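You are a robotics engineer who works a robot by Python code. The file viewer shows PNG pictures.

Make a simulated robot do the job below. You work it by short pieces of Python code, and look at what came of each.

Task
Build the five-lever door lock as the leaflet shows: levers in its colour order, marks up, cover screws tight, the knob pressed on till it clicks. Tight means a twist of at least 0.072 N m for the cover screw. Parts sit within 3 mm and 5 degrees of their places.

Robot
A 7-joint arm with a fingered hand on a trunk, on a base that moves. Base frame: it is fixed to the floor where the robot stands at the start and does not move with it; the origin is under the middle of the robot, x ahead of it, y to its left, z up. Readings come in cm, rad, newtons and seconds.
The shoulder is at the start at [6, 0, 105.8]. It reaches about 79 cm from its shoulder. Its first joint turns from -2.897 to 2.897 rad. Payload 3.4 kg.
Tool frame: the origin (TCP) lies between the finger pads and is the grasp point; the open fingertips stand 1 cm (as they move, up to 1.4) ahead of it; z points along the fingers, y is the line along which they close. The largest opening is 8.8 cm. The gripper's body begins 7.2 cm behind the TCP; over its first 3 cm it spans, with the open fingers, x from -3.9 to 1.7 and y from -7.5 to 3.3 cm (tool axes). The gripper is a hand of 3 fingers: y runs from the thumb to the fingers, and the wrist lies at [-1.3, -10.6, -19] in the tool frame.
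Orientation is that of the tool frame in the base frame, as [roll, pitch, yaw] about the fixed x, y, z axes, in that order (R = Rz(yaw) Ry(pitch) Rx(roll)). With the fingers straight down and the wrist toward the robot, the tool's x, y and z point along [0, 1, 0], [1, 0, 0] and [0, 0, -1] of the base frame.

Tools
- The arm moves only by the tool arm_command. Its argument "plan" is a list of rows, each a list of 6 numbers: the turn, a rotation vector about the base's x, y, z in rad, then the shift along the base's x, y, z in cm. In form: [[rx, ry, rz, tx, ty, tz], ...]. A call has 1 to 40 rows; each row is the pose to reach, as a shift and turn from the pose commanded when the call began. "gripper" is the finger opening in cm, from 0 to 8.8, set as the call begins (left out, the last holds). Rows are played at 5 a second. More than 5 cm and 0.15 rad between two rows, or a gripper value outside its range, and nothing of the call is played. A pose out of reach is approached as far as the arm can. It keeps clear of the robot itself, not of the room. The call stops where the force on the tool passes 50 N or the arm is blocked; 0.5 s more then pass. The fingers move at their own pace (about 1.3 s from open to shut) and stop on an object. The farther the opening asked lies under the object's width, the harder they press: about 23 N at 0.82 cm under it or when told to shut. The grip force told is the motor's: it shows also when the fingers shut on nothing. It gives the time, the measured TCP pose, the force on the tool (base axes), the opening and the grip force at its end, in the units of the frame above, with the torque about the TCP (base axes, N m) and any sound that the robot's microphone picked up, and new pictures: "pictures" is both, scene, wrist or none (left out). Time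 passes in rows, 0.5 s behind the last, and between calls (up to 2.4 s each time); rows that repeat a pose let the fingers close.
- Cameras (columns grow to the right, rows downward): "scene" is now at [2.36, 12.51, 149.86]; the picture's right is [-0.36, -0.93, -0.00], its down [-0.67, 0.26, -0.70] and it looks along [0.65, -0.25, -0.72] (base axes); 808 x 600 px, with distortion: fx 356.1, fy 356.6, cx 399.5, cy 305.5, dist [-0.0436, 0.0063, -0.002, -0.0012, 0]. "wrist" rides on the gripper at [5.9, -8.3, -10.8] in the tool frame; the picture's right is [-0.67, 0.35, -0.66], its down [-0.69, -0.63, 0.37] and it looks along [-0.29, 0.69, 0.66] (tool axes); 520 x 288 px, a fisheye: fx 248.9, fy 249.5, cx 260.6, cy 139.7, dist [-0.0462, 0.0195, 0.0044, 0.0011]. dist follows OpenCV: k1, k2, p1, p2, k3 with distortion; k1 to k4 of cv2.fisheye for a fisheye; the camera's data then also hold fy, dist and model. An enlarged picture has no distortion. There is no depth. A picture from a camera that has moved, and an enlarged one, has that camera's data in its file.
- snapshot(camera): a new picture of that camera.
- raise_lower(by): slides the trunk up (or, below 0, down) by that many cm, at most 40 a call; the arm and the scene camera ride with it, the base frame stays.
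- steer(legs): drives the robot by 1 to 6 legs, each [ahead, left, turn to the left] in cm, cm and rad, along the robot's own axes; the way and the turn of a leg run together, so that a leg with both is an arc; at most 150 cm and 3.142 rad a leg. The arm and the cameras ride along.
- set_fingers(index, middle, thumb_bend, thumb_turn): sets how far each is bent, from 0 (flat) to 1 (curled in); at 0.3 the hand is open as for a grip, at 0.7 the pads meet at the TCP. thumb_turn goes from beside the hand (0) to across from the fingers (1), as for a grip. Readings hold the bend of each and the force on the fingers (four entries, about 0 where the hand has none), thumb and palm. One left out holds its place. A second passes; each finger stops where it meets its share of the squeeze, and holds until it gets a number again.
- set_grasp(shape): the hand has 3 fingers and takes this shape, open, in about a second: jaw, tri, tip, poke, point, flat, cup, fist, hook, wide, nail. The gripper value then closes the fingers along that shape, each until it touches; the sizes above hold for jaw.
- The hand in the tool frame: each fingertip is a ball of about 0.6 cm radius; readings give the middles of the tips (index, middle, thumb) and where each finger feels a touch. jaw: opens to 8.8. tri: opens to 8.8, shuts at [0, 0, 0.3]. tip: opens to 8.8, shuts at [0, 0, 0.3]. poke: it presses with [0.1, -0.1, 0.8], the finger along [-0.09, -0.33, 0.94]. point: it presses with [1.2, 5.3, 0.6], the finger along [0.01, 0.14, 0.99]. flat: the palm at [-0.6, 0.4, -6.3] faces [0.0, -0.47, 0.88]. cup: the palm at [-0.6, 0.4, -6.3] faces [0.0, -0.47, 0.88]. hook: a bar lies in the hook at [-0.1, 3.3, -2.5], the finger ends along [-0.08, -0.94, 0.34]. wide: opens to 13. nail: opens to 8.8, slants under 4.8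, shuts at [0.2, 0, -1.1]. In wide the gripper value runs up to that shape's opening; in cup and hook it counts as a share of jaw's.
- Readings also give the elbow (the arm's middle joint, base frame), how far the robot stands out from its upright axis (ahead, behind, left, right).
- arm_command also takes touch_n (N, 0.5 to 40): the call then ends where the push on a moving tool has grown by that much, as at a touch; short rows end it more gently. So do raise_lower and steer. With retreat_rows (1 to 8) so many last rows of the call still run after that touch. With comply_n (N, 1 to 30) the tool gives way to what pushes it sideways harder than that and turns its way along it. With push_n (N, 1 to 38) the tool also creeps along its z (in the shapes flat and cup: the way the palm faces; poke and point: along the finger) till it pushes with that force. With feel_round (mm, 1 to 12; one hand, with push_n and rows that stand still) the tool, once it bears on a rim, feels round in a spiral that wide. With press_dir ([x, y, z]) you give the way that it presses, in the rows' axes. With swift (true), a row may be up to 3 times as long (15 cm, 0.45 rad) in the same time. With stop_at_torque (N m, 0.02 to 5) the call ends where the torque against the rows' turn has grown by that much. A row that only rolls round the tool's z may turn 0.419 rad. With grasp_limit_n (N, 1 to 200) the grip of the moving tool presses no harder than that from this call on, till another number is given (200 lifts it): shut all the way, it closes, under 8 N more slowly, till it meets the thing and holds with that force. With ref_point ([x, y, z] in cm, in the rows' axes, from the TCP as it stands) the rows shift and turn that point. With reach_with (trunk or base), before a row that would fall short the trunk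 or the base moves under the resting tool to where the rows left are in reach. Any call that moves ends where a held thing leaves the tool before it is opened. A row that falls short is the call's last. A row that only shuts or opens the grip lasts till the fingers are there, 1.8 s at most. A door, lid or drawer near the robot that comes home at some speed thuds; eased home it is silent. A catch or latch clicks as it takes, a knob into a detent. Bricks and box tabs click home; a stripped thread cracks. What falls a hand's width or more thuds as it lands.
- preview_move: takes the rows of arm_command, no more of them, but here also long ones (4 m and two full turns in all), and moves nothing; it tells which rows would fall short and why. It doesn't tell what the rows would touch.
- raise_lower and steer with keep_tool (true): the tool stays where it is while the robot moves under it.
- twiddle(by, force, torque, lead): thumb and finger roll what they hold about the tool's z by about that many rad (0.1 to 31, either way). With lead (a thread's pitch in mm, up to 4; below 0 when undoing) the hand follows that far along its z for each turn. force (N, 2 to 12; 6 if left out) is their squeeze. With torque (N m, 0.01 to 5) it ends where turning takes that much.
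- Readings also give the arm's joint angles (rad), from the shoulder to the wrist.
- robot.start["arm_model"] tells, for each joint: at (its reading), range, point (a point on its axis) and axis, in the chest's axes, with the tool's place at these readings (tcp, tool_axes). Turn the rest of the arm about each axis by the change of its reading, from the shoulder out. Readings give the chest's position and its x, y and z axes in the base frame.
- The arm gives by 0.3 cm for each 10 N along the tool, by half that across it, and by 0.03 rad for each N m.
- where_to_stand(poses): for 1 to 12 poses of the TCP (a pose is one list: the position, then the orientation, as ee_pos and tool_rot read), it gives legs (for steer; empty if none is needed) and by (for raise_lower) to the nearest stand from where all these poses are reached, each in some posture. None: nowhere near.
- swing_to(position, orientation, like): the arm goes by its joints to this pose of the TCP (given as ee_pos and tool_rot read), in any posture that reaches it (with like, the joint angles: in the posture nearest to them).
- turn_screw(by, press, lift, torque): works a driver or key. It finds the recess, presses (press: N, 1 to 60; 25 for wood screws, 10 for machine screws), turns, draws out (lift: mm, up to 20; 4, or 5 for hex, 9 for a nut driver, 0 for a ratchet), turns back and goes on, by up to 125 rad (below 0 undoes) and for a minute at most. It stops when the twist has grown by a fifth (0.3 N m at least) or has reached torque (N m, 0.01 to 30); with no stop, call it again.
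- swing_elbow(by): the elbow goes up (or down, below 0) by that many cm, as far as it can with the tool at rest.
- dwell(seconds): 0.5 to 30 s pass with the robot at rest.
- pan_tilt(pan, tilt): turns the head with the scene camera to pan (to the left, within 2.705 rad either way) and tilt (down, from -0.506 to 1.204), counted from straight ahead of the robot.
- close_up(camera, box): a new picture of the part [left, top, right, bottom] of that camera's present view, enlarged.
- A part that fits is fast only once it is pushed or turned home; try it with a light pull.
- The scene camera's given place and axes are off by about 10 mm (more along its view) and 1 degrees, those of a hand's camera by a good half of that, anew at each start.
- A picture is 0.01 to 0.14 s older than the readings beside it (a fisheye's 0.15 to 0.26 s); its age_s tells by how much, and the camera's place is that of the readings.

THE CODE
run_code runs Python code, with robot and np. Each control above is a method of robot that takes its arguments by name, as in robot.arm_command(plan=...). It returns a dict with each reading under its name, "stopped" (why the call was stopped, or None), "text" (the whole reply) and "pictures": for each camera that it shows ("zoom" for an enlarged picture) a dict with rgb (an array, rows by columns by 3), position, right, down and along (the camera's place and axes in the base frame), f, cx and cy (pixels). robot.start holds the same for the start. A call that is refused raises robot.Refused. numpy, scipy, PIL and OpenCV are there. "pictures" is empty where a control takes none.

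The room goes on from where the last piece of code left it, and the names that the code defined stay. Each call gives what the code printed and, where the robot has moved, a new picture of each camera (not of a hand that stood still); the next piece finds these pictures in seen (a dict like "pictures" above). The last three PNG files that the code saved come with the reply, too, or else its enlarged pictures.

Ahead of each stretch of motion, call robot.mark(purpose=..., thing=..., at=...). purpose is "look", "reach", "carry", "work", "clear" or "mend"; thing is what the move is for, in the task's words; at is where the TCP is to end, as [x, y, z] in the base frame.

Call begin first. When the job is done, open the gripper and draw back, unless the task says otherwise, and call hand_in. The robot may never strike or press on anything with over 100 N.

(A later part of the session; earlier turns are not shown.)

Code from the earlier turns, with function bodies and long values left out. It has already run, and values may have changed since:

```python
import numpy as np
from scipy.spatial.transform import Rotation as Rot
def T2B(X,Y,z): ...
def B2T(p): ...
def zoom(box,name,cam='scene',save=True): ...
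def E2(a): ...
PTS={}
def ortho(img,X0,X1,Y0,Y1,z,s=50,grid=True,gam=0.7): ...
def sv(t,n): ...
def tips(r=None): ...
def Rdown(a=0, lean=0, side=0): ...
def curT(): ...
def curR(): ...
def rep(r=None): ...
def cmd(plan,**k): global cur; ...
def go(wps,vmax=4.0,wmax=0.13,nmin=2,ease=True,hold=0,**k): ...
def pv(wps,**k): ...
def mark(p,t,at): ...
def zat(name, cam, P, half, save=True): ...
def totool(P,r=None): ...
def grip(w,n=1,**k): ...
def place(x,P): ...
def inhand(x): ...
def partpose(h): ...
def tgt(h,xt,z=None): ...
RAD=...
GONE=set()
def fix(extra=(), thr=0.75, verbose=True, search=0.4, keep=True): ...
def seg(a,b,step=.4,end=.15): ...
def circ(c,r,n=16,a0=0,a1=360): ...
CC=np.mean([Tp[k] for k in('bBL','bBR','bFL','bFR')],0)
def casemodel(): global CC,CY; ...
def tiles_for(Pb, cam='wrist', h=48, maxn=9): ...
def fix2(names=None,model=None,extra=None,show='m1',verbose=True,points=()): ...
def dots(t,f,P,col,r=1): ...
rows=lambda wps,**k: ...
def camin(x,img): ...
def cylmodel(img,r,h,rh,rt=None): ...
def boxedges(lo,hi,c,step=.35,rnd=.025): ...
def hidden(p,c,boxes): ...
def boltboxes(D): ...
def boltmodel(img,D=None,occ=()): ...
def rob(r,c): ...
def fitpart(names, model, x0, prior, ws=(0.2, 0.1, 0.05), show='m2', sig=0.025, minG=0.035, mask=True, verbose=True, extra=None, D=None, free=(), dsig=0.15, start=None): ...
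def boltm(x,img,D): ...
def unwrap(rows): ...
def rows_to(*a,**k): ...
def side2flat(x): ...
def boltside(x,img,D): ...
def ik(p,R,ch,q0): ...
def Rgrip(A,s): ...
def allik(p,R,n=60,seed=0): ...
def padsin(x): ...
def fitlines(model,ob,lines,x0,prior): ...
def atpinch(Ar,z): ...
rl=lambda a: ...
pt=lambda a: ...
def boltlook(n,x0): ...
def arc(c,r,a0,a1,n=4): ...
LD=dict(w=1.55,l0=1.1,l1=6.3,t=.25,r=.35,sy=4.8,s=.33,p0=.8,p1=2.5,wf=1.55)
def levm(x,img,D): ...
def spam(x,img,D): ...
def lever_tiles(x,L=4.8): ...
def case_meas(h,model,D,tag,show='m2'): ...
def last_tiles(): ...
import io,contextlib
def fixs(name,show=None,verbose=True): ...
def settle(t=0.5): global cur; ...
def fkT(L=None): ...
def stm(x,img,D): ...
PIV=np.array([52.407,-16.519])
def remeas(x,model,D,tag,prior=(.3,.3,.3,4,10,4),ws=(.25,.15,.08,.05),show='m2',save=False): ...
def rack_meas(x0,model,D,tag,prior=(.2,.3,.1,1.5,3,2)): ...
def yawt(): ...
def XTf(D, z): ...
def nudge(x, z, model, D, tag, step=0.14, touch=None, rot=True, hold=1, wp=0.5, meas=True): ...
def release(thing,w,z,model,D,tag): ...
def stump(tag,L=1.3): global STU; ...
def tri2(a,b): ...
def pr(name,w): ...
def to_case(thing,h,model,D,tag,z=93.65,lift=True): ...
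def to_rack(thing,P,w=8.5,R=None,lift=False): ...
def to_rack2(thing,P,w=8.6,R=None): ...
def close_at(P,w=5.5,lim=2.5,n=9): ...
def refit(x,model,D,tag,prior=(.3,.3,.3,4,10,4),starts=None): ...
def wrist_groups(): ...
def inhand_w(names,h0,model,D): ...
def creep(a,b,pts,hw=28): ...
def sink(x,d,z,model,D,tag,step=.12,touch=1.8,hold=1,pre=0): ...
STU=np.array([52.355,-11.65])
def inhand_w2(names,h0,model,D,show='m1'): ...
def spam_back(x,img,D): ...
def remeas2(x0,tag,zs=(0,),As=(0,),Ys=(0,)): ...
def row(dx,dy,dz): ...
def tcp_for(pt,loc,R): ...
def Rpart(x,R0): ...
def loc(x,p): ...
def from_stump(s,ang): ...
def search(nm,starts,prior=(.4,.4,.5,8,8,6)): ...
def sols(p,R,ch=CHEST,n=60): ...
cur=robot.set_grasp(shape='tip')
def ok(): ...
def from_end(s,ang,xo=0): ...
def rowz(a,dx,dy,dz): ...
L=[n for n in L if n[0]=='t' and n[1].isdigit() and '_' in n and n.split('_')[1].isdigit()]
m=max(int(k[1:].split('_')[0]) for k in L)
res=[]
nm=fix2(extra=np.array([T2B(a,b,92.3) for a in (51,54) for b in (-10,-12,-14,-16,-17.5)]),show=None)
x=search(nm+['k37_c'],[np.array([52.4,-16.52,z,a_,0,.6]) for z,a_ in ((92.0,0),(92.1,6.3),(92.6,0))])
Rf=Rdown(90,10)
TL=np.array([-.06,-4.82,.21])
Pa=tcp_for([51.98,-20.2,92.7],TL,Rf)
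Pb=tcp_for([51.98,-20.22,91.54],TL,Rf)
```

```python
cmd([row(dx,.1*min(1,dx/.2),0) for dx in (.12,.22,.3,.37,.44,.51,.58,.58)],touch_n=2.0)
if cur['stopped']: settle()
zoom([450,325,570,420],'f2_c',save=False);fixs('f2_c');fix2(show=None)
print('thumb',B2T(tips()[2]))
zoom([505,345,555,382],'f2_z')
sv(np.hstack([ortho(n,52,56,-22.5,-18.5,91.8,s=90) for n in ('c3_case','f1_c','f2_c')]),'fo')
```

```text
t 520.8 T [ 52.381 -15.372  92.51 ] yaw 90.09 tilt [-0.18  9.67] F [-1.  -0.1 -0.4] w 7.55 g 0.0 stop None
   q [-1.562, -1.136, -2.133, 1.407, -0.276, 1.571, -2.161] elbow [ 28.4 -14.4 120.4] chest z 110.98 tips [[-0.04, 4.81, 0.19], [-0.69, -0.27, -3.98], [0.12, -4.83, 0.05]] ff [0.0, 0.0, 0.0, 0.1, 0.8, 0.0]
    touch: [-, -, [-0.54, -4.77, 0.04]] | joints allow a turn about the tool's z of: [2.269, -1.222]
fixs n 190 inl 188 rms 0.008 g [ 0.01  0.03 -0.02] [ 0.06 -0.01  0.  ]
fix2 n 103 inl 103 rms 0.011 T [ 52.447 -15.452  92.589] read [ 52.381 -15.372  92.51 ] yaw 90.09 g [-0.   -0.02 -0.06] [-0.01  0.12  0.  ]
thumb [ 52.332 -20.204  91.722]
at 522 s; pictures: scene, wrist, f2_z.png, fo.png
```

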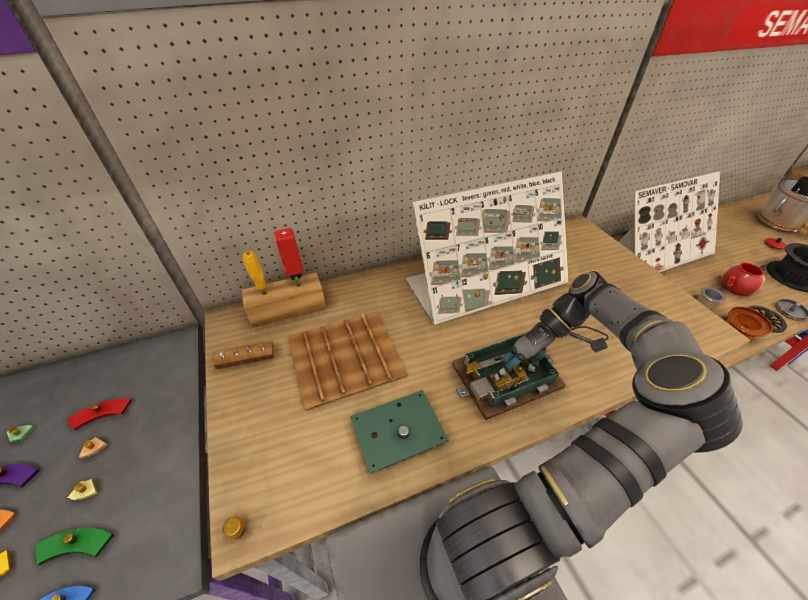

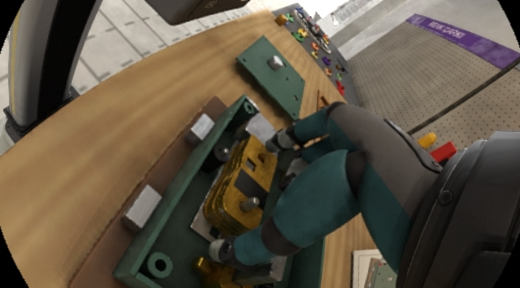

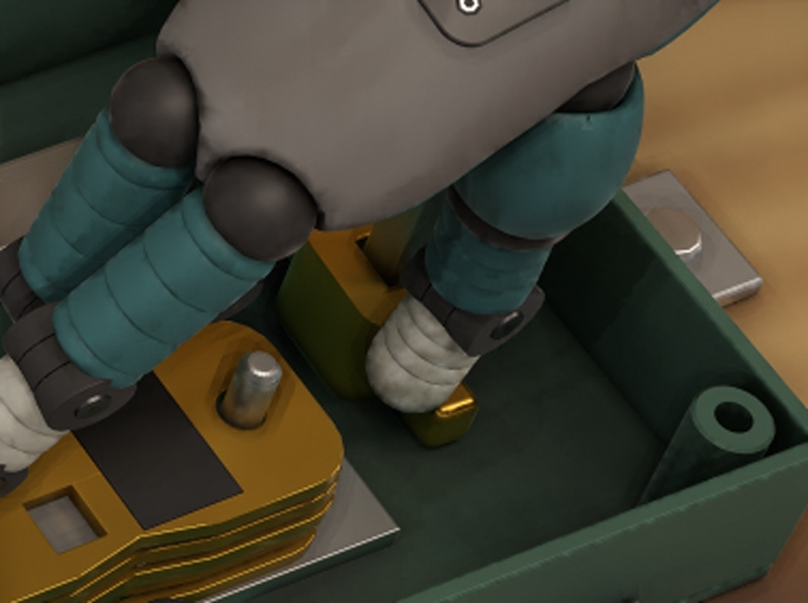

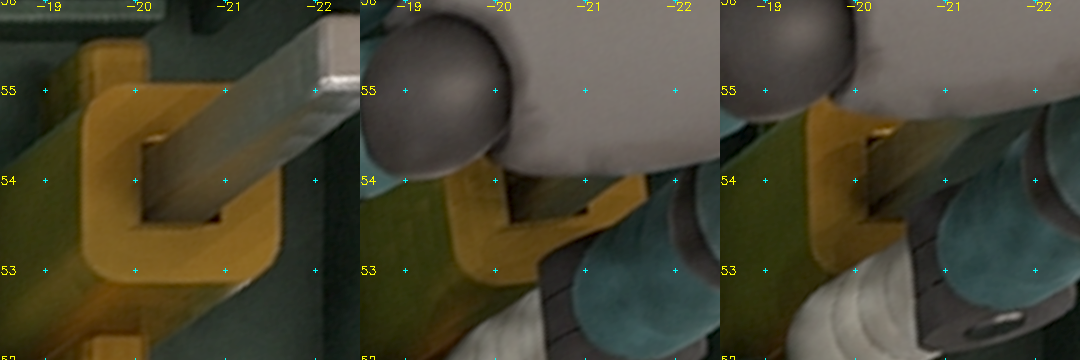

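```python
KN=np.array([50.0,10.88,90.9])
for yw in (180,190,200,210):
    W=[(curT()+[-.4,0,.3],None),(curT()+[-.3,.5,4],Rdown(95,3)),(np.array([52.5,-3,99.]),Rdown((90+yw)/2)),(KN+[0,0,5],Rdown(yw)),(KN+[0,0,-.35],Rdown(yw))]
    W2=[(KN+[0,0,4],Rdown(yw)),(np.array([57,1,99.]),Rdown(yw-60)),(np.array([57,-9,99.]),Rdown(yw-120)),(np.array([55.82,-15.22,97.]),Rdown(yw-180)),(np.array([55.82,-15.22,94.]),Rdown(yw-180))]
    pr(str(yw),W[2:]);pr(str(yw),W[2:]+W2)
zat('cv0','scene',[51.4,11.4,89.5],62)
```

```text
180 every row is in reach
180 every row is in reach
190 every row is in reach
190 every row is in reach
200 every row is in reach
200 every row is in reach
210 every row is in reach
210 every row is in reach
at 525 s; pictures: scene, wrist, cv0.png
```

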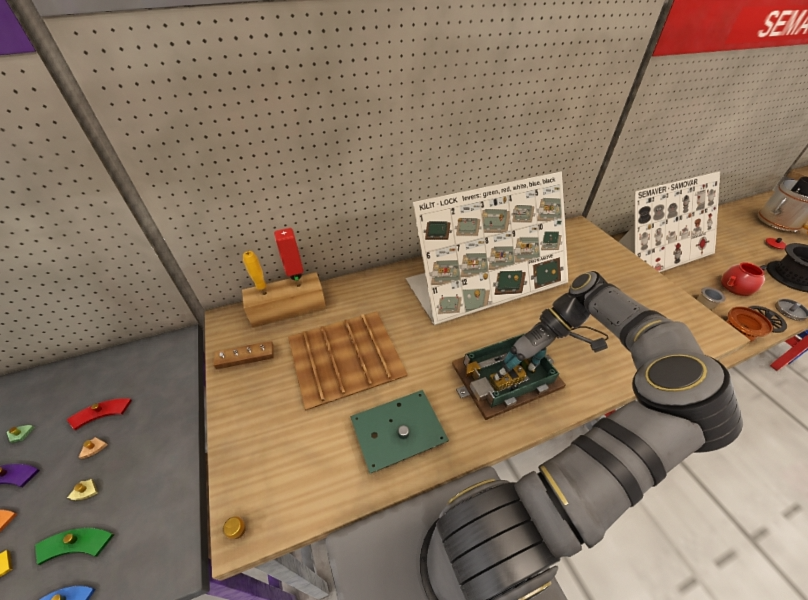

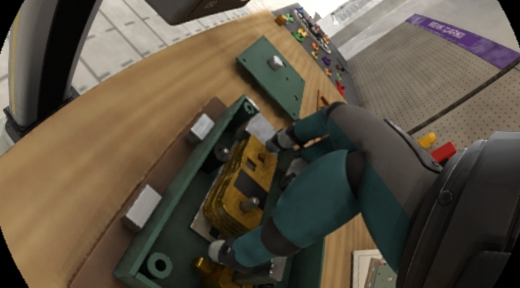

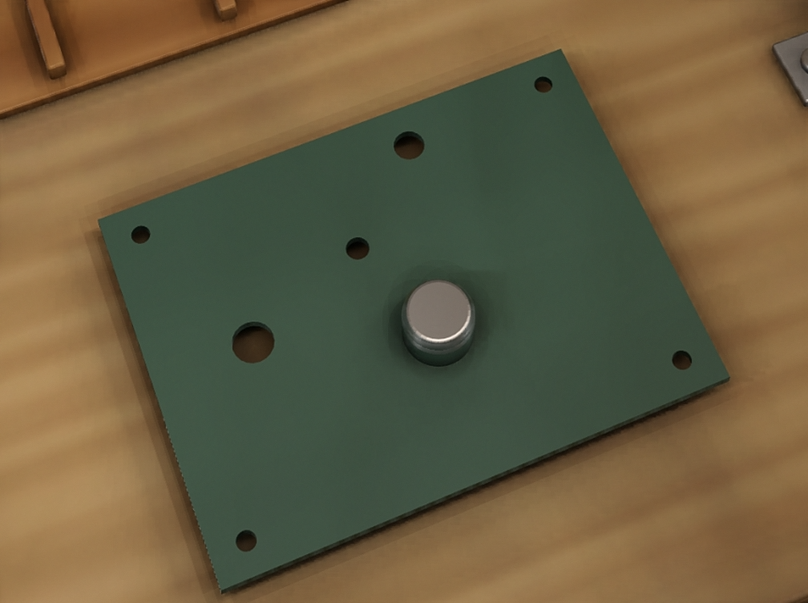

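```python
YW=204
mark('clear','follower',curT()+[-.3,.5,4])
W=[(curT()+[-.45,0,.25],None),(curT()+[-.4,.3,3.6],Rdown(92,5))]
go(W,vmax=1.4);ok()
mark('reach','cover',KN+[0,0,-.35])
go([(np.array([52.5,-9,99.]),Rdown(115)),(np.array([52,3,98.5]),Rdown(165)),(KN+[0,0,4],Rdown(YW))],vmax=3,hold=1);ok()
cur=robot.set_grasp(shape='tri');rep()
fix()
zoom([450,325,570,420],'v0_c');fixs('v0_c')
```

```text
t 526.6 T [ 52.001 -15.166  96.12 ] yaw 91.98 tilt [0.06 4.96] F [-1.  -0.1 -0.4] w 7.93 g 0.2 stop None
   q [-1.522, -1.004, -2.084, 1.496, -0.265, 1.56, -2.152] elbow [ 27.7 -13.3 123.7] chest z 111.1 tips [[-0.04, 4.81, 0.19], [-0.69, -0.27, -3.98], [0.01, -4.77, 0.2]] ff [0.0, 0.0, 0.0, 0.0, 0.0, 0.0]
    joints allow a turn about the tool's z of: [2.269, -1.396]
t 530.9 T [49.97  11.029 95.06 ] yaw -156.17 tilt [-0.25 -0.36] F [-0.2  0.  -0.3] w 7.93 g 0.0 stop None
   q [-2.18, -0.925, -1.763, 2.122, -0.74, 1.679, -2.646] elbow [ 41.   -5.5 126.4] chest z 111.12 tips [[-0.04, 4.81, 0.19], [-0.69, -0.27, -3.98], [0.01, -4.77, 0.2]] ff [0.1, 0.1, 0.0, 0.0, 0.0, 0.0]
    joints allow a turn about the tool's z of: [2.269, -0.698]
t 531.8 T [49.979 11.031 95.07 ] yaw -156.17 tilt [-0.15 -0.32] F [0.4 0.3 0.9] w 8.3 g 0.2 stop None
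   q [-2.18, -0.925, -1.761, 2.122, -0.74, 1.679, -2.646] elbow [ 41.   -5.5 126.4] chest z 111.12 tips [[0.71, 4.96, 0.22], [-0.82, 4.44, 0.48], [-0.06, -5.04, 0.1]] ff [0.0, 0.1, 0.1, 0.0, 0.0, 0.0]
fix [('tabL', 0.6), ('cBR', 0.7), ('cFL', 0.7), ('cFR', 0.7), ('ckey', 0.2), ('cpiv', 0.3)] T [50.071 11.058 94.987] read [49.979 11.031 95.07 ] yaw -156.15 sd [0.02 0.02 0.02]
fixs n 138 inl 133 rms 0.006 g [ 0.01  0.   -0.02] [ 0.02 -0.01  0.01]
at 532 s; pictures: scene, wrist, v0_c.png
```

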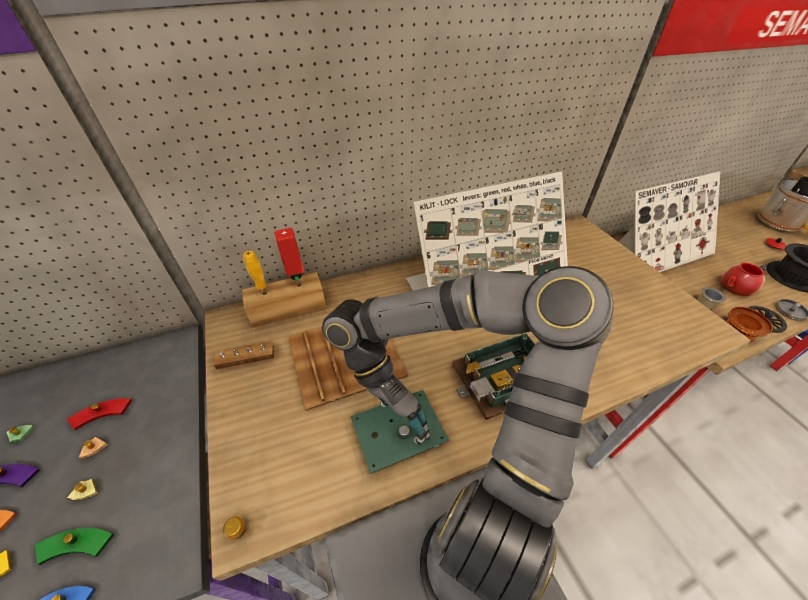

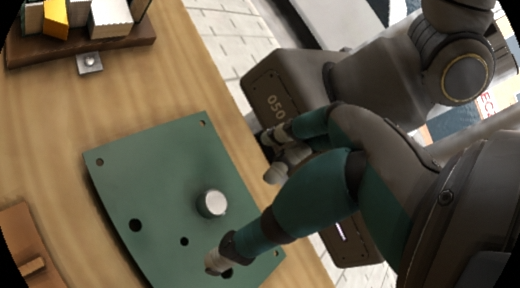

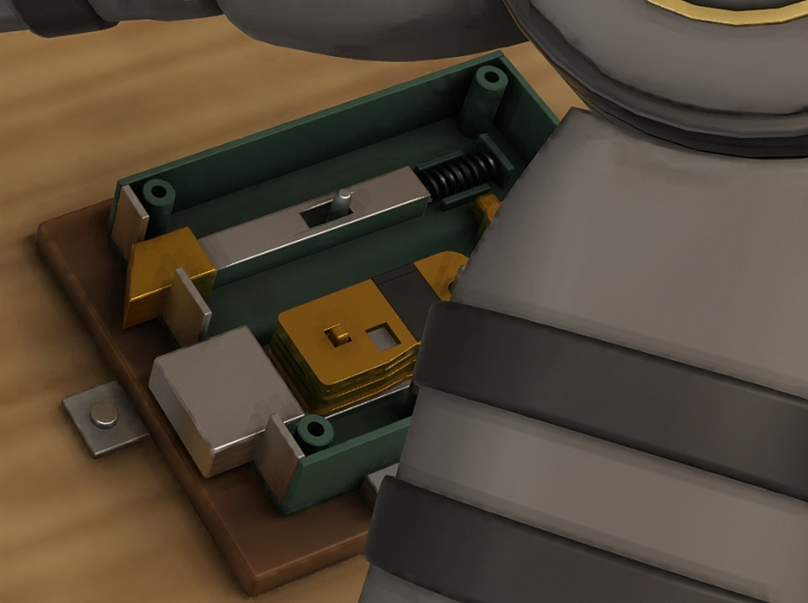

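```python
sv(np.vstack([ortho(n,54.5,60,-23,-5,91.05,s=65) for n in ('g6_c','u0_c','v0_c')]),'o1')
sv(np.hstack([ortho(n,54,57.5,-22,-18,90.7,s=100) for n in ('c3_case','x1_c','v0_c')]),'fo')
sv(np.hstack([ortho(n,49,56,-11,-4,91.61,s=60) for n in ('g6_c','n5_c','v0_c')]),'o2')
```

```text
at 532 s; pictures: o1.png, fo.png, o2.png
```

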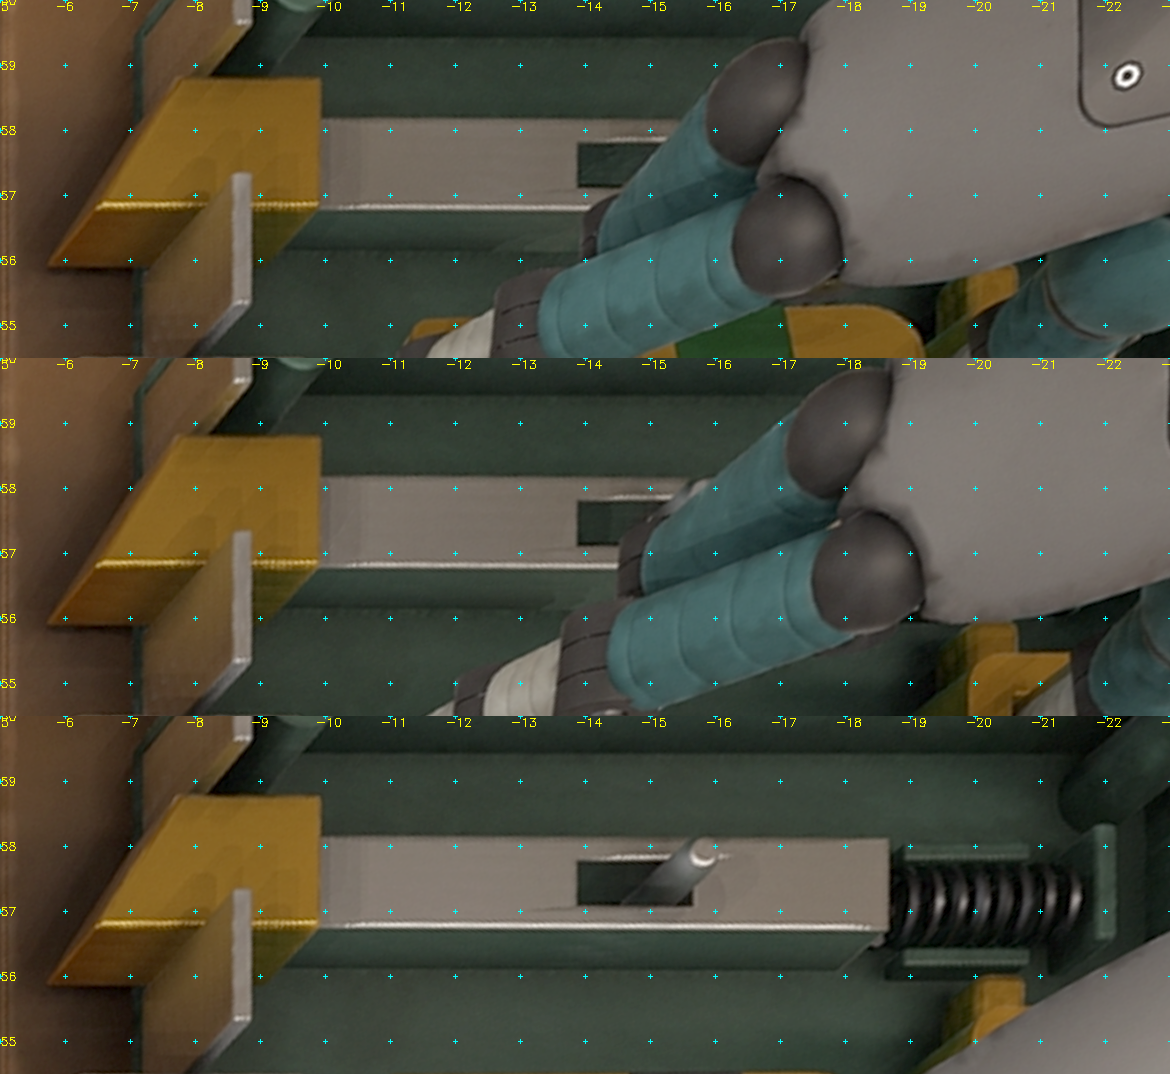

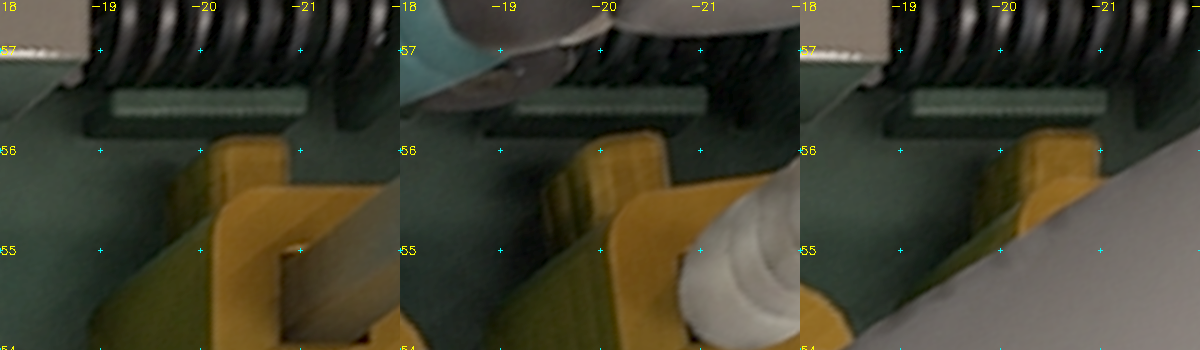

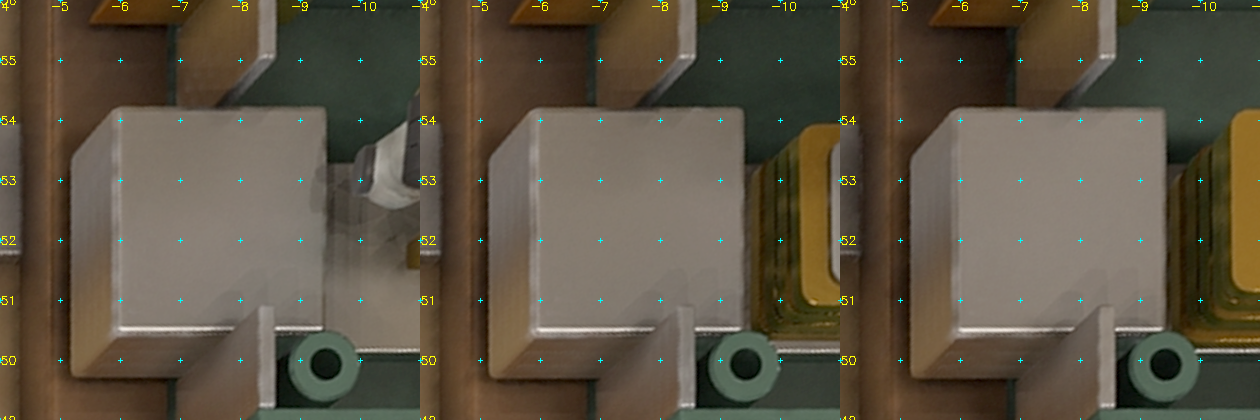

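```python
for k in ['cFL','cBL','cBR','cFR','cbig','cpiv','ckey']: print(k,B2T(PTS[k]),RAD[k])
print(GONE,[k for k in RAD])
```

```text
cFL [46.356 18.246 89.498] 0.29
cBL [56.346 18.346 89.5  ] 0.29
cBR [56.476  4.554 89.504] 0.29
cFR [46.485  4.45  89.5  ] 0.29
cbig [51.765 16.202 89.501] 0.64
cpiv [53.407 12.221 89.503] 0.35
ckey [56.081  9.446 89.503] 0.48
{'S3r', 'S2l', 'S4r', 'Rp', 'Bp', 'Kp', 'bush', 'S1l', 'Gp', 'x', 'S1r', 'S3l', 'Wp', 'S2r', 'S4l'} ['bBL', 'bBR', 'bFL', 'bFR', 'tabL', 'tabR', 'pinL', 'piv', 'small', 'cBR', 'cBL', 'cFL', 'cFR', 'ckey', 'cpiv', 'cbig', 'Wp', 'Gp', 'Rp', 'Bp', 'Kp', 'S1l', 'S1r', 'S2l', 'S2r', 'S3l', 'S3r', 'S4l', 'S4r', 'bush']
at 532 s; pictures: none, as the robot has not moved
```

```python
CD=dict(a=6.,b=8.,t=.25,kx=1.4,ky=.5,kr=.95,kh=1.4,rs=.29,rb=.64,rp=.35,rk=.48)
def covm(x,img,D,knob=False):
    c=camin(x,img);M=[]
    for a in(5,-5):
        for b in(6.9,-6.9): M+=circ((a,b,0),D['rs'],10)
    M+=circ((-.4,-4.8,0),D['rb'],18)+circ((-2,-.8,0),D['rp'],12)+circ((-4.65,2,0),D['rk'],14)
    for s in(1,-1):
        z=-D['t'] if s*c[0]>D['a'] else -.01;M+=seg((s*D['a'],-7.7,z),(s*D['a'],7.7,z),step=.8)
        z=-D['t'] if s*c[1]>D['b'] else -.01;M+=seg((-5.7,s*D['b'],z),(5.7,s*D['b'],z),step=.8)
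    if knob:
        k=np.array([D['kx'],D['ky'],0]);q=c-k;a=np.degrees(np.arctan2(q[1],q[0]));b=np.degrees(np.arccos(D['kr']/np.hypot(*q[:2])))
        M+=circ(k+[0,0,D['kh']-.04],D['kr']-.04,12,a+b+10,a+360-b-10)+circ(k+[0,0,.02],D['kr'],12,a-b+8,a+b-8)
        for s in(1,-1): e=k+D['kr']*np.array([np.cos(np.radians(a+s*b)),np.sin(np.radians(a+s*b)),0]);M+=seg(e+[0,0,.1],e+[0,0,1.25],step=.15)
    return M
covk=lambda x,img,D:covm(x,img,D,True)
def cover_tiles(x): return tiles_for(np.array([T2B(*place(x,np.array([a,b,0.]))) for a in np.arange(-6,6.1,2) for b in np.arange(-8,8.1,2)]),maxn=8)
xc=np.array([51.416,11.399,89.5,0,0,180.56])
nm=cover_tiles(xc)
xc,CD2=fitpart(nm+['cv0'],covk,xc,[.05,.05,.03,.2,.2,.3],D=CD,free=('a','b','t','kx','ky','kr','kh','rb','rp','rk','rs'),ws=(.2,.1,.05))
print(place(xc,np.array([CD2['kx'],CD2['ky'],CD2['kh']])))
```

```text
part [ 51.426  11.39   89.522  -0.037   0.088 180.543] sd [0.   0.   0.01 0.07 0.06 0.03] n 300 inl 292 rms 0.010 {'a': 6.001, 'b': 7.991, 't': 0.251, 'kx': 1.374, 'ky': 0.506, 'kr': 0.996, 'kh': 1.347, 'rb': 0.634, 'rp': 0.355, 'rk': 0.483, 'rs': 0.288}
[50.055 10.87  90.867]
at 532 s; pictures: m2.png
```

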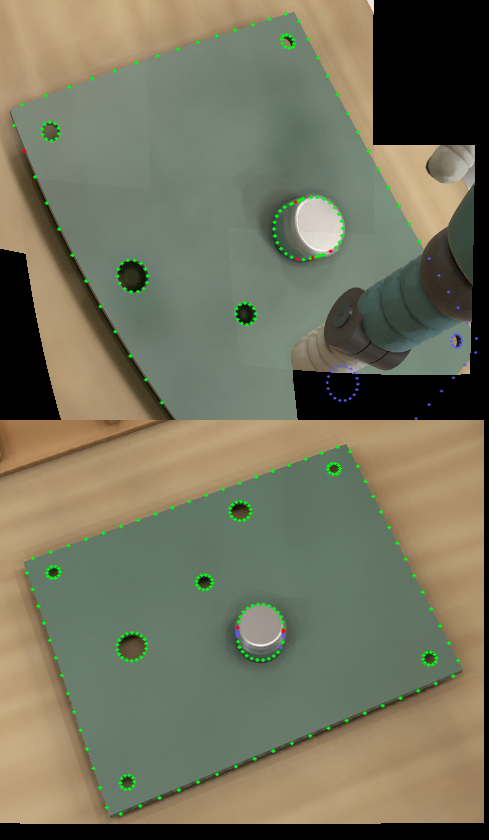

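```python
CD.update(kr=1.0,kx=1.39,rb=.635,rp=.355)
KN=np.array([50.04,10.87,90.9])
go([(KN+[0,0,1.5],Rdown(YW)),(KN+[0,0,-.2],Rdown(YW))],vmax=1.2,hold=2,gripper=3.6,grasp_limit_n=200,touch_n=4);ok()
fix()
print([ (B2T(t)-KN).round(2) for t in tips()],totool(T2B(*KN)))
zat('cv1','scene',[51.4,11.4,89.5],45)
```

```text
t 534.1 T [50.112 10.909 90.67 ] yaw -155.71 tilt [-0.01  0.25] F [ 0.4  0.3 -0.3] w 3.67 g 0.1 stop None
   q [-2.241, -0.986, -1.887, 2.133, -0.829, 1.585, -2.641] elbow [ 42.   -5.3 124.6] chest z 111.1 tips [[0.65, 2.38, 0.25], [-0.81, 2.42, 0.28], [-0.04, -2.49, 0.16]] ff [0.0, 0.1, 0.0, 0.0, 0.0, 0.1]
    mean force: [0.12, 0.23, 0.25] | joints allow a turn about the tool's z of: [2.269, -0.873]
fix [('tabL', 2.1), ('cBR', 0.6), ('cFL', 0.4), ('cFR', 0.8), ('ckey', 0.4), ('cpiv', 0.5), ('cbig', 0.6)] T [50.018 10.901 90.799] read [50.112 10.909 90.67 ] yaw -155.72 sd [0.02 0.02 0.02]
[array([-1.92, -1.54, -0.35]), array([-2.56, -0.23, -0.38]), array([ 2.23,  1.09, -0.26])] [ 0.037 -0.008 -0.101]
at 534 s; pictures: scene, wrist, cv1.png
```

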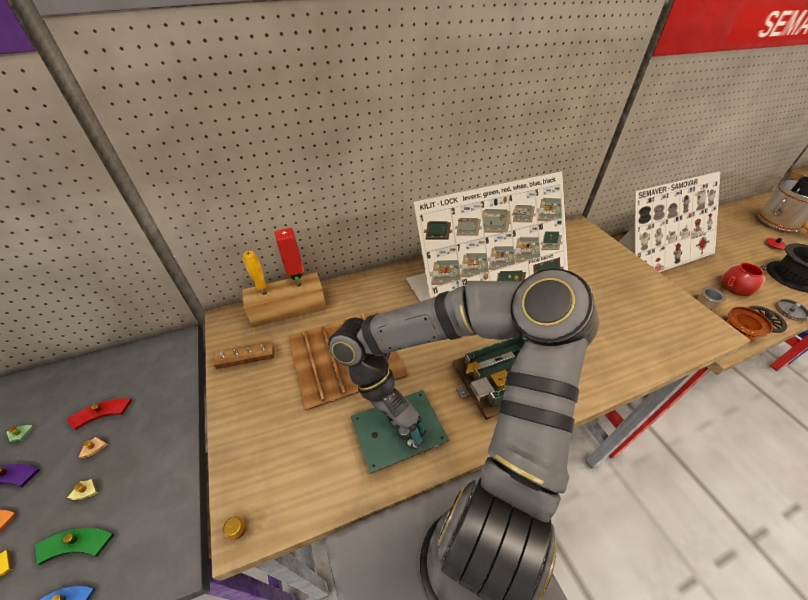

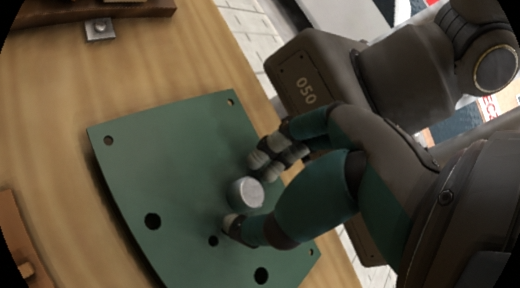

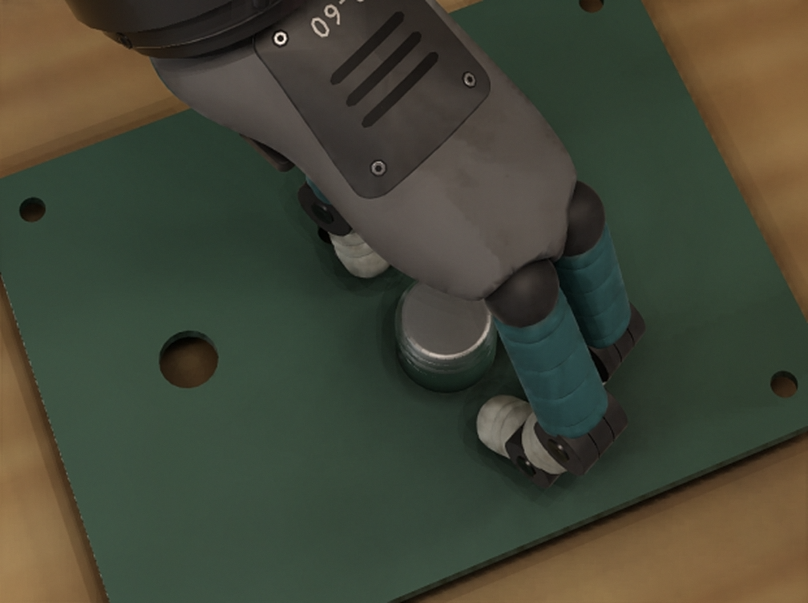

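```python
dd=B2T(curR()@np.array([.06,0,0]))
cmd([row(dd[0],dd[1],-.22)]*2,touch_n=4);ok()
grip(0,n=4);ok()
for k in ['cFL','cBL','cBR','cFR','cbig','cpiv','ckey']: GONE.add(k)
mark('carry','cover',[55.82,-15.22,94.2])
go([(curT()+[0,0,1.6],None)],vmax=.6,hold=2);ok()
print(cur['wrist_torque'])
nm=cover_tiles(xc+[0,0,1.5,0,0,0]);zat('cv2','scene',[51.4,11.4,91],62)
x=fitpart(nm+['cv2'],covm,xc+[0,0,1.45,0,0,0],[.2,.2,.3,3,3,3],D=CD,ws=(.4,.25,.12,.06))
hc=inhand(x);print('inhand',hc[0],Rot.from_matrix(hc[1]).as_euler('xyz',degrees=True))
```

```text
t 534.8 T [50.101 10.742 90.45 ] yaw -155.71 tilt [-0.01  0.25] F [-0.3 -0.4  0.8] w 3.67 g 0.1 stop None
   q [-2.243, -0.99, -1.894, 2.131, -0.836, 1.581, -2.641] elbow [ 41.9  -5.4 124.7] chest z 111.11 tips [[0.65, 2.38, 0.25], [-0.81, 2.42, 0.28], [-0.04, -2.49, 0.16]] ff [0.4, 0.0, 0.2, 0.0, 0.6, 0.0]
    touch: [[0.97, 2.52, 0.99], -, [0.28, -2.82, 0.98]] | joints allow a turn about the tool's z of: [2.269, -0.873]
t 536.4 T [50.111 10.785 90.44 ] yaw -155.71 tilt [-0.01  0.25] F [ 1.4 -0.4  0.5] w 1.53 g 22.8 stop None
   q [-2.243, -0.99, -1.894, 2.133, -0.836, 1.58, -2.639] elbow [ 41.9  -5.4 124.7] chest z 111.1 tips [[0.69, 1.21, 0.25], [-0.82, 1.28, 0.24], [0.13, -1.49, 0.26]] ff [9.0, 9.2, 0.1, 0.1, 20.6, 0.1]
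    mean force: [0.18, -0.04, 1.58] | touch: [[0.44, 0.87, 0.25], [-0.64, 1.06, 0.32], [0.07, -0.98, 0.33]] | joints allow a turn about the tool's z of: [2.269, -0.873]
t 537.8 T [49.942 10.847 91.99 ] yaw -155.71 tilt [-0.13  0.19] F [ 0.   0.  -3.7] w 1.25 g 23.0 stop None
   q [-2.217, -0.963, -1.85, 2.135, -0.803, 1.611, -2.649] elbow [ 41.7  -5.4 125.2] chest z 111.1 tips [[0.72, 1.03, 0.41], [-0.66, 1.28, 0.36], [0.15, -1.32, 0.26]] ff [9.2, 12.9, 0.1, 0.1, 19.8, 0.0]
    mean force: [-0.16, 0.18, -3.98] | touch: [[0.61, 0.87, 0.3], [-0.57, 0.99, 0.36], [0.21, -0.97, 0.2]] | joints allow a turn about the tool's z of: [2.269, -0.873]
[0.0, 0.02, 0.0]
part [ 51.423  11.233  90.776   1.896  -1.111 177.545] sd [0.   0.   0.01 0.05 0.07 0.03] n 239 inl 217 rms 0.018 {}
inhand [ 0.262 -1.509  1.212] [-177.914    0.977  116.747]
at 538 s; pictures: scene, wrist, cv2.png, m2.png
```

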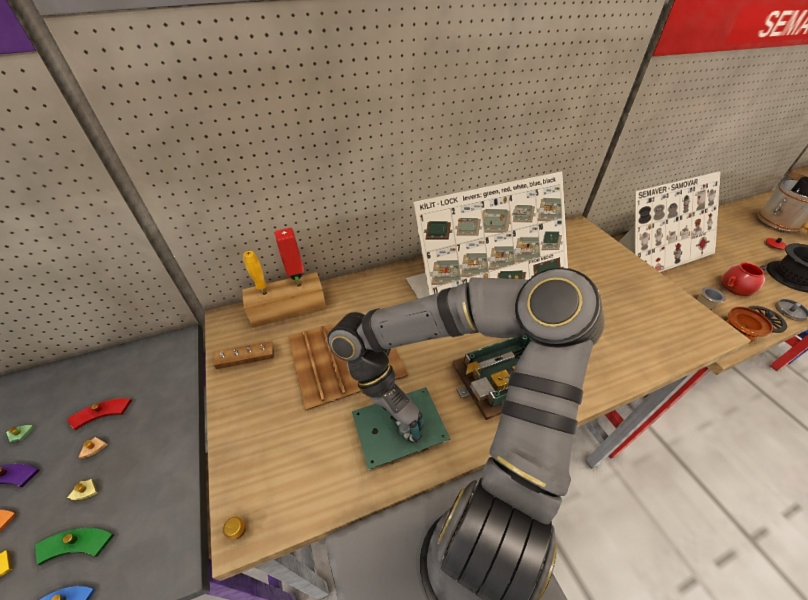

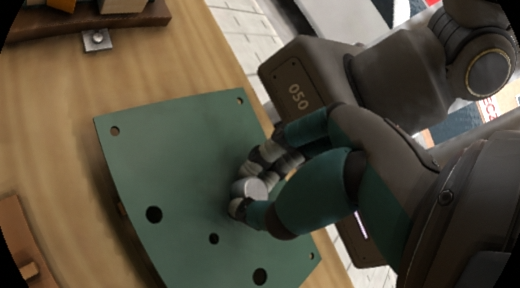

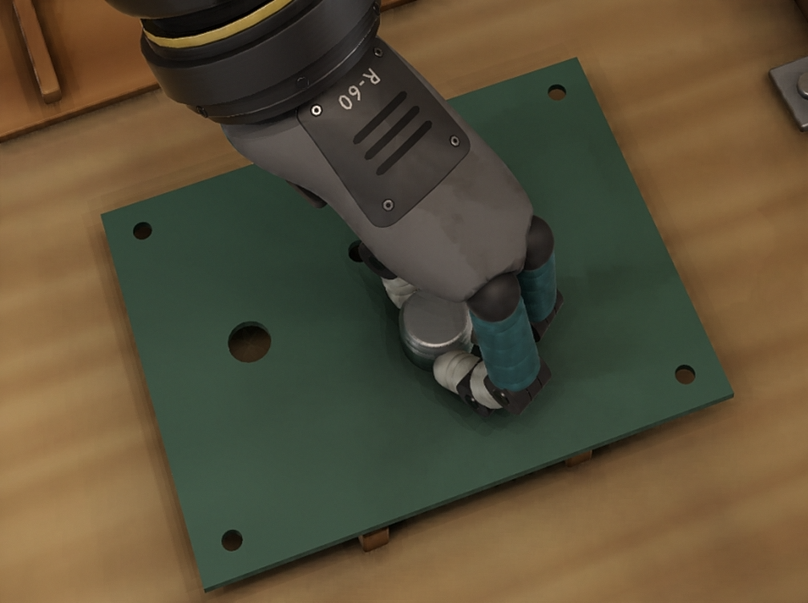

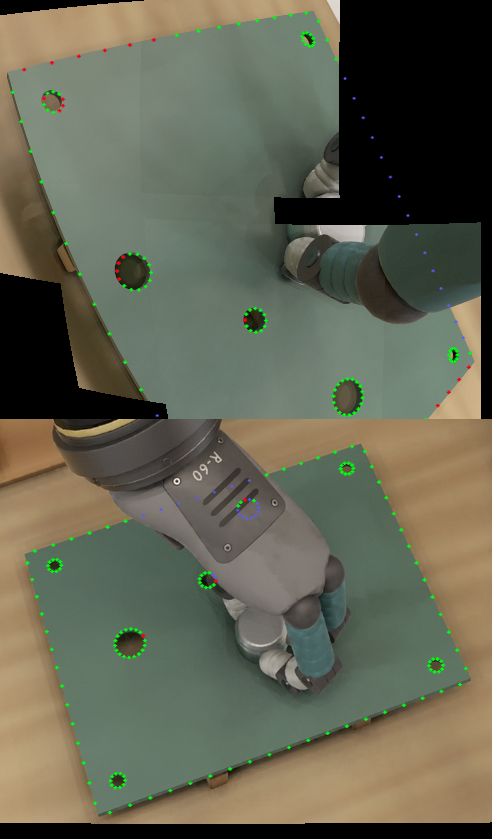

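```python
xcT=np.array([*CC[:2],93.07,0,0,CY]);print(xcT)
xt=xcT.copy();xt[2]=95.6
P,R=tgt(hc,xt);print(P,B2T(R[:,2]),np.degrees(np.arctan2(*B2T(R[:,1])[1::-1])))
c=curT();R0_=curR()
def Rpath(f):
    tot=np.radians(-177.5);Rz=E2(tot)@R0_;corr=Rot.from_matrix(R@Rz.T).as_rotvec()
    return Rot.from_rotvec(corr*f).as_matrix()@E2(tot*f)@R0_
W=[(c+[.5,-.3,2.5],Rpath(.04)),(np.array([54,4,97.6]),Rpath(.3)),(np.array([56.5,-5,98.2]),Rpath(.62)),(P+[.2,1.5,1.2],Rpath(.92)),(P,R)]
rows_=rows_to(W,vmax=2.5,wmax=.12);print(len(rows_));pv(W,vmax=2.5,wmax=.12)
```

```text
[ 54.4   -15.727  93.07    0.      0.     -0.044]
[ 55.886 -15.241  96.769] [-0.017 -0.036 -0.999] 26.6623983339755
33
33 every row is in reach
fingertips at the last pose, as now bent (base frame): [[51.6, -27.2, 96.4], [52.1, -28.6, 96.5], [49.4, -28.4, 96.6]]
at 538 s; pictures: scene, wrist
```

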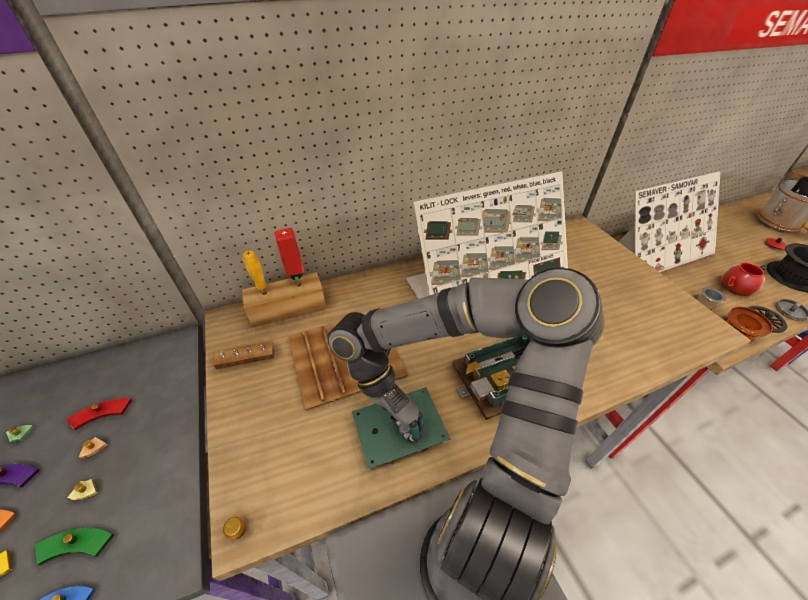

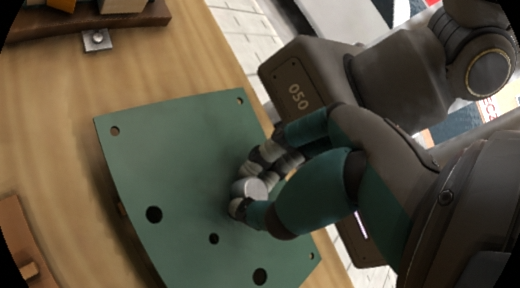

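```python
go(W,vmax=2.5,wmax=.12,hold=2);ok()
zoom([440,315,580,420],'cv3');fixs('cv3')
xp=partpose(hc);nm=cover_tiles(xp)
x=fitpart(nm+['cv3'],covm,xp,[.2,.2,.3,3,3,3],D=CD,ws=(.4,.25,.12,.06))
hc2=inhand(x);print('inhand',hc2[0],Rot.from_matrix(hc2[1]).as_euler('xyz',degrees=True))
print('big',place(x,np.array([-.4,-4.8,-.25])),'piv',place(x,np.array([-2,-.8,-.25])))
```

```text
t 545.0 T [ 55.963 -15.332  96.83 ] yaw 26.43 tilt [-1.09 -1.88] F [-0.4 -0.3 -4.2] w 1.24 g 22.7 stop None
   q [-1.278, -0.63, -2.054, 1.953, 0.073, 0.712, -1.438] elbow [ 23.9  -6.7 131. ] chest z 111.04 tips [[0.81, 1.0, 0.32], [-0.73, 1.36, 0.3], [0.15, -1.32, 0.26]] ff [7.9, 12.9, 0.0, 0.1, 19.7, 0.0]
    mean force: [-0.27, -0.13, -4.27] | touch: [[0.51, 0.83, 0.37], [-0.66, 1.05, 0.26], [0.05, -0.98, 0.24]] | joints allow a turn about the tool's z of: [0.873, -2.443]
fixs n 121 inl 117 rms 0.009 g [ 0.01  0.02 -0.01] [ 0.05 -0.02 -0.02]
part [ 54.788 -16.026  95.72    0.744  -0.019  -0.426] sd [0.   0.   0.01 0.05 0.06 0.04] n 211 inl 183 rms 0.016 {}
inhand [-0.075 -1.326  1.154] [-177.365    1.091  116.856]
big [ 54.352 -20.819  95.408] piv [ 52.782 -16.807  95.459]
at 545 s; pictures: scene, wrist, cv3.png, m2.png
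```

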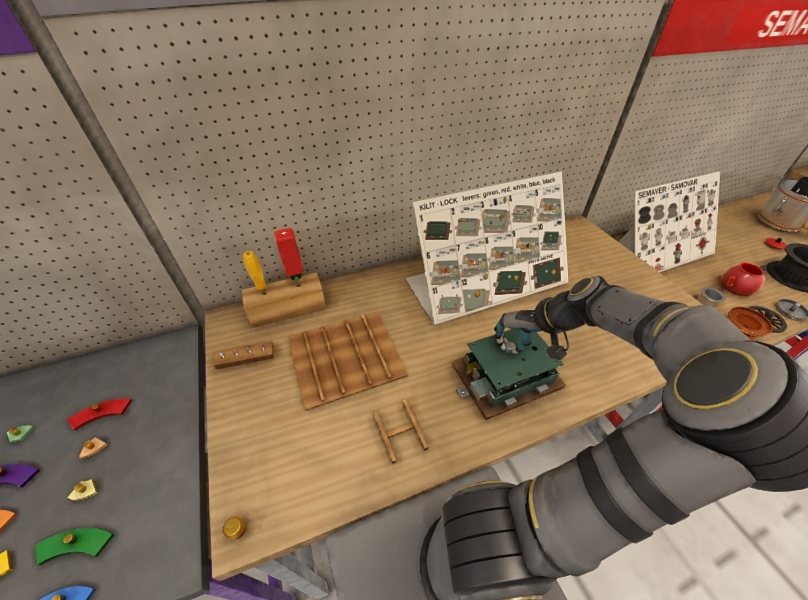

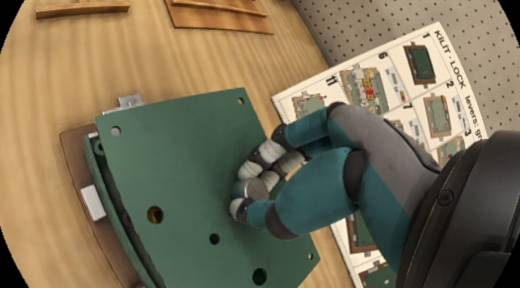

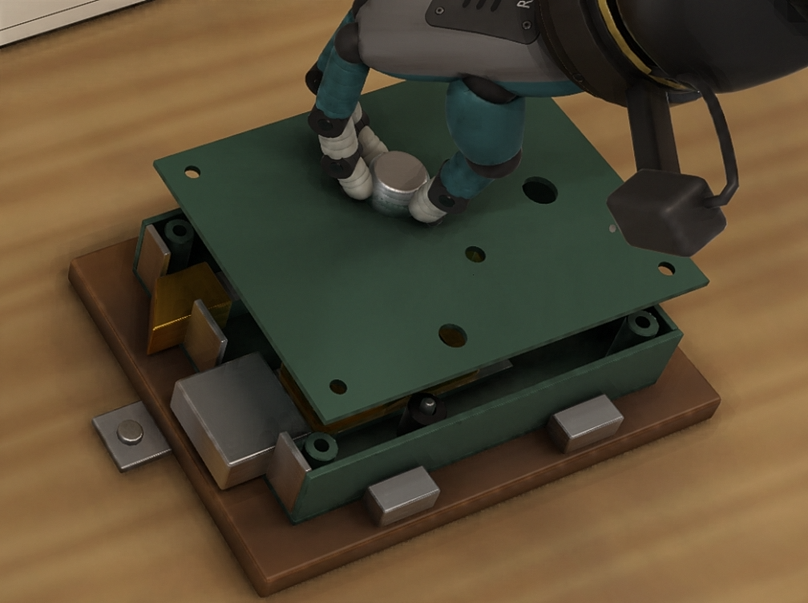

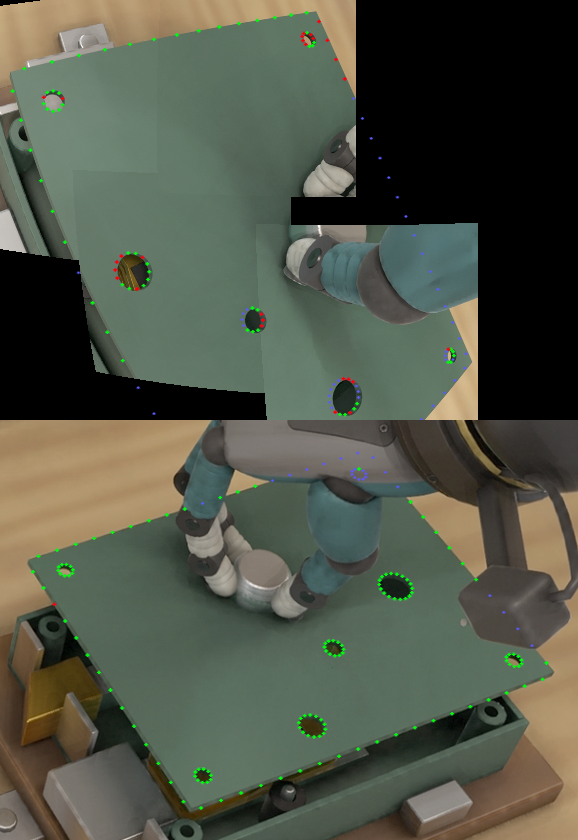

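```python
print({k:B2T(PTS[k]).round(2) for k in ('tabL','tabR','pinL','piv','small')},RAD['tabL'])
print(sorted(PTS.keys()))
```

```text
{'tabL': array([54.39, -4.52, 88.7 ]), 'tabR': array([ 54.38, -26.92,  88.7 ]), 'pinL': array([ 57.49, -15.37,  91.81]), 'piv': array([ 52.41, -16.52,  93.42]), 'small': array([ 49.74, -13.72,  92.19])} 0.46
['Bp', 'F1', 'F2', 'F3', 'F4', 'Gp', 'Kp', 'La', 'Labot', 'Lb', 'Lbbot', 'Lc', 'Ld', 'Ls1', 'Ls2', 'Ls3', 'Ls4', 'LtB', 'LtF', 'LtFb', 'Rp', 'S1l', 'S1r', 'S2l', 'S2r', 'S3l', 'S3r', 'S4l', 'S4r', 'Wp', 'bBL', 'bBR', 'bFL', 'bFR', 'bush', 'cBL', 'cBR', 'cFL', 'cFR', 'cbig', 'ckey', 'cknob', 'cornerBR', 'cpiv', 'foll', 'hole_r', 'hole_y', 'pinL', 'piv', 'redtop', 'scr1', 'scr4', 'small', 'sq', 'tabL', 'tabR', 'yeltop']
at 545 s; pictures: none, as the robot has not moved
```

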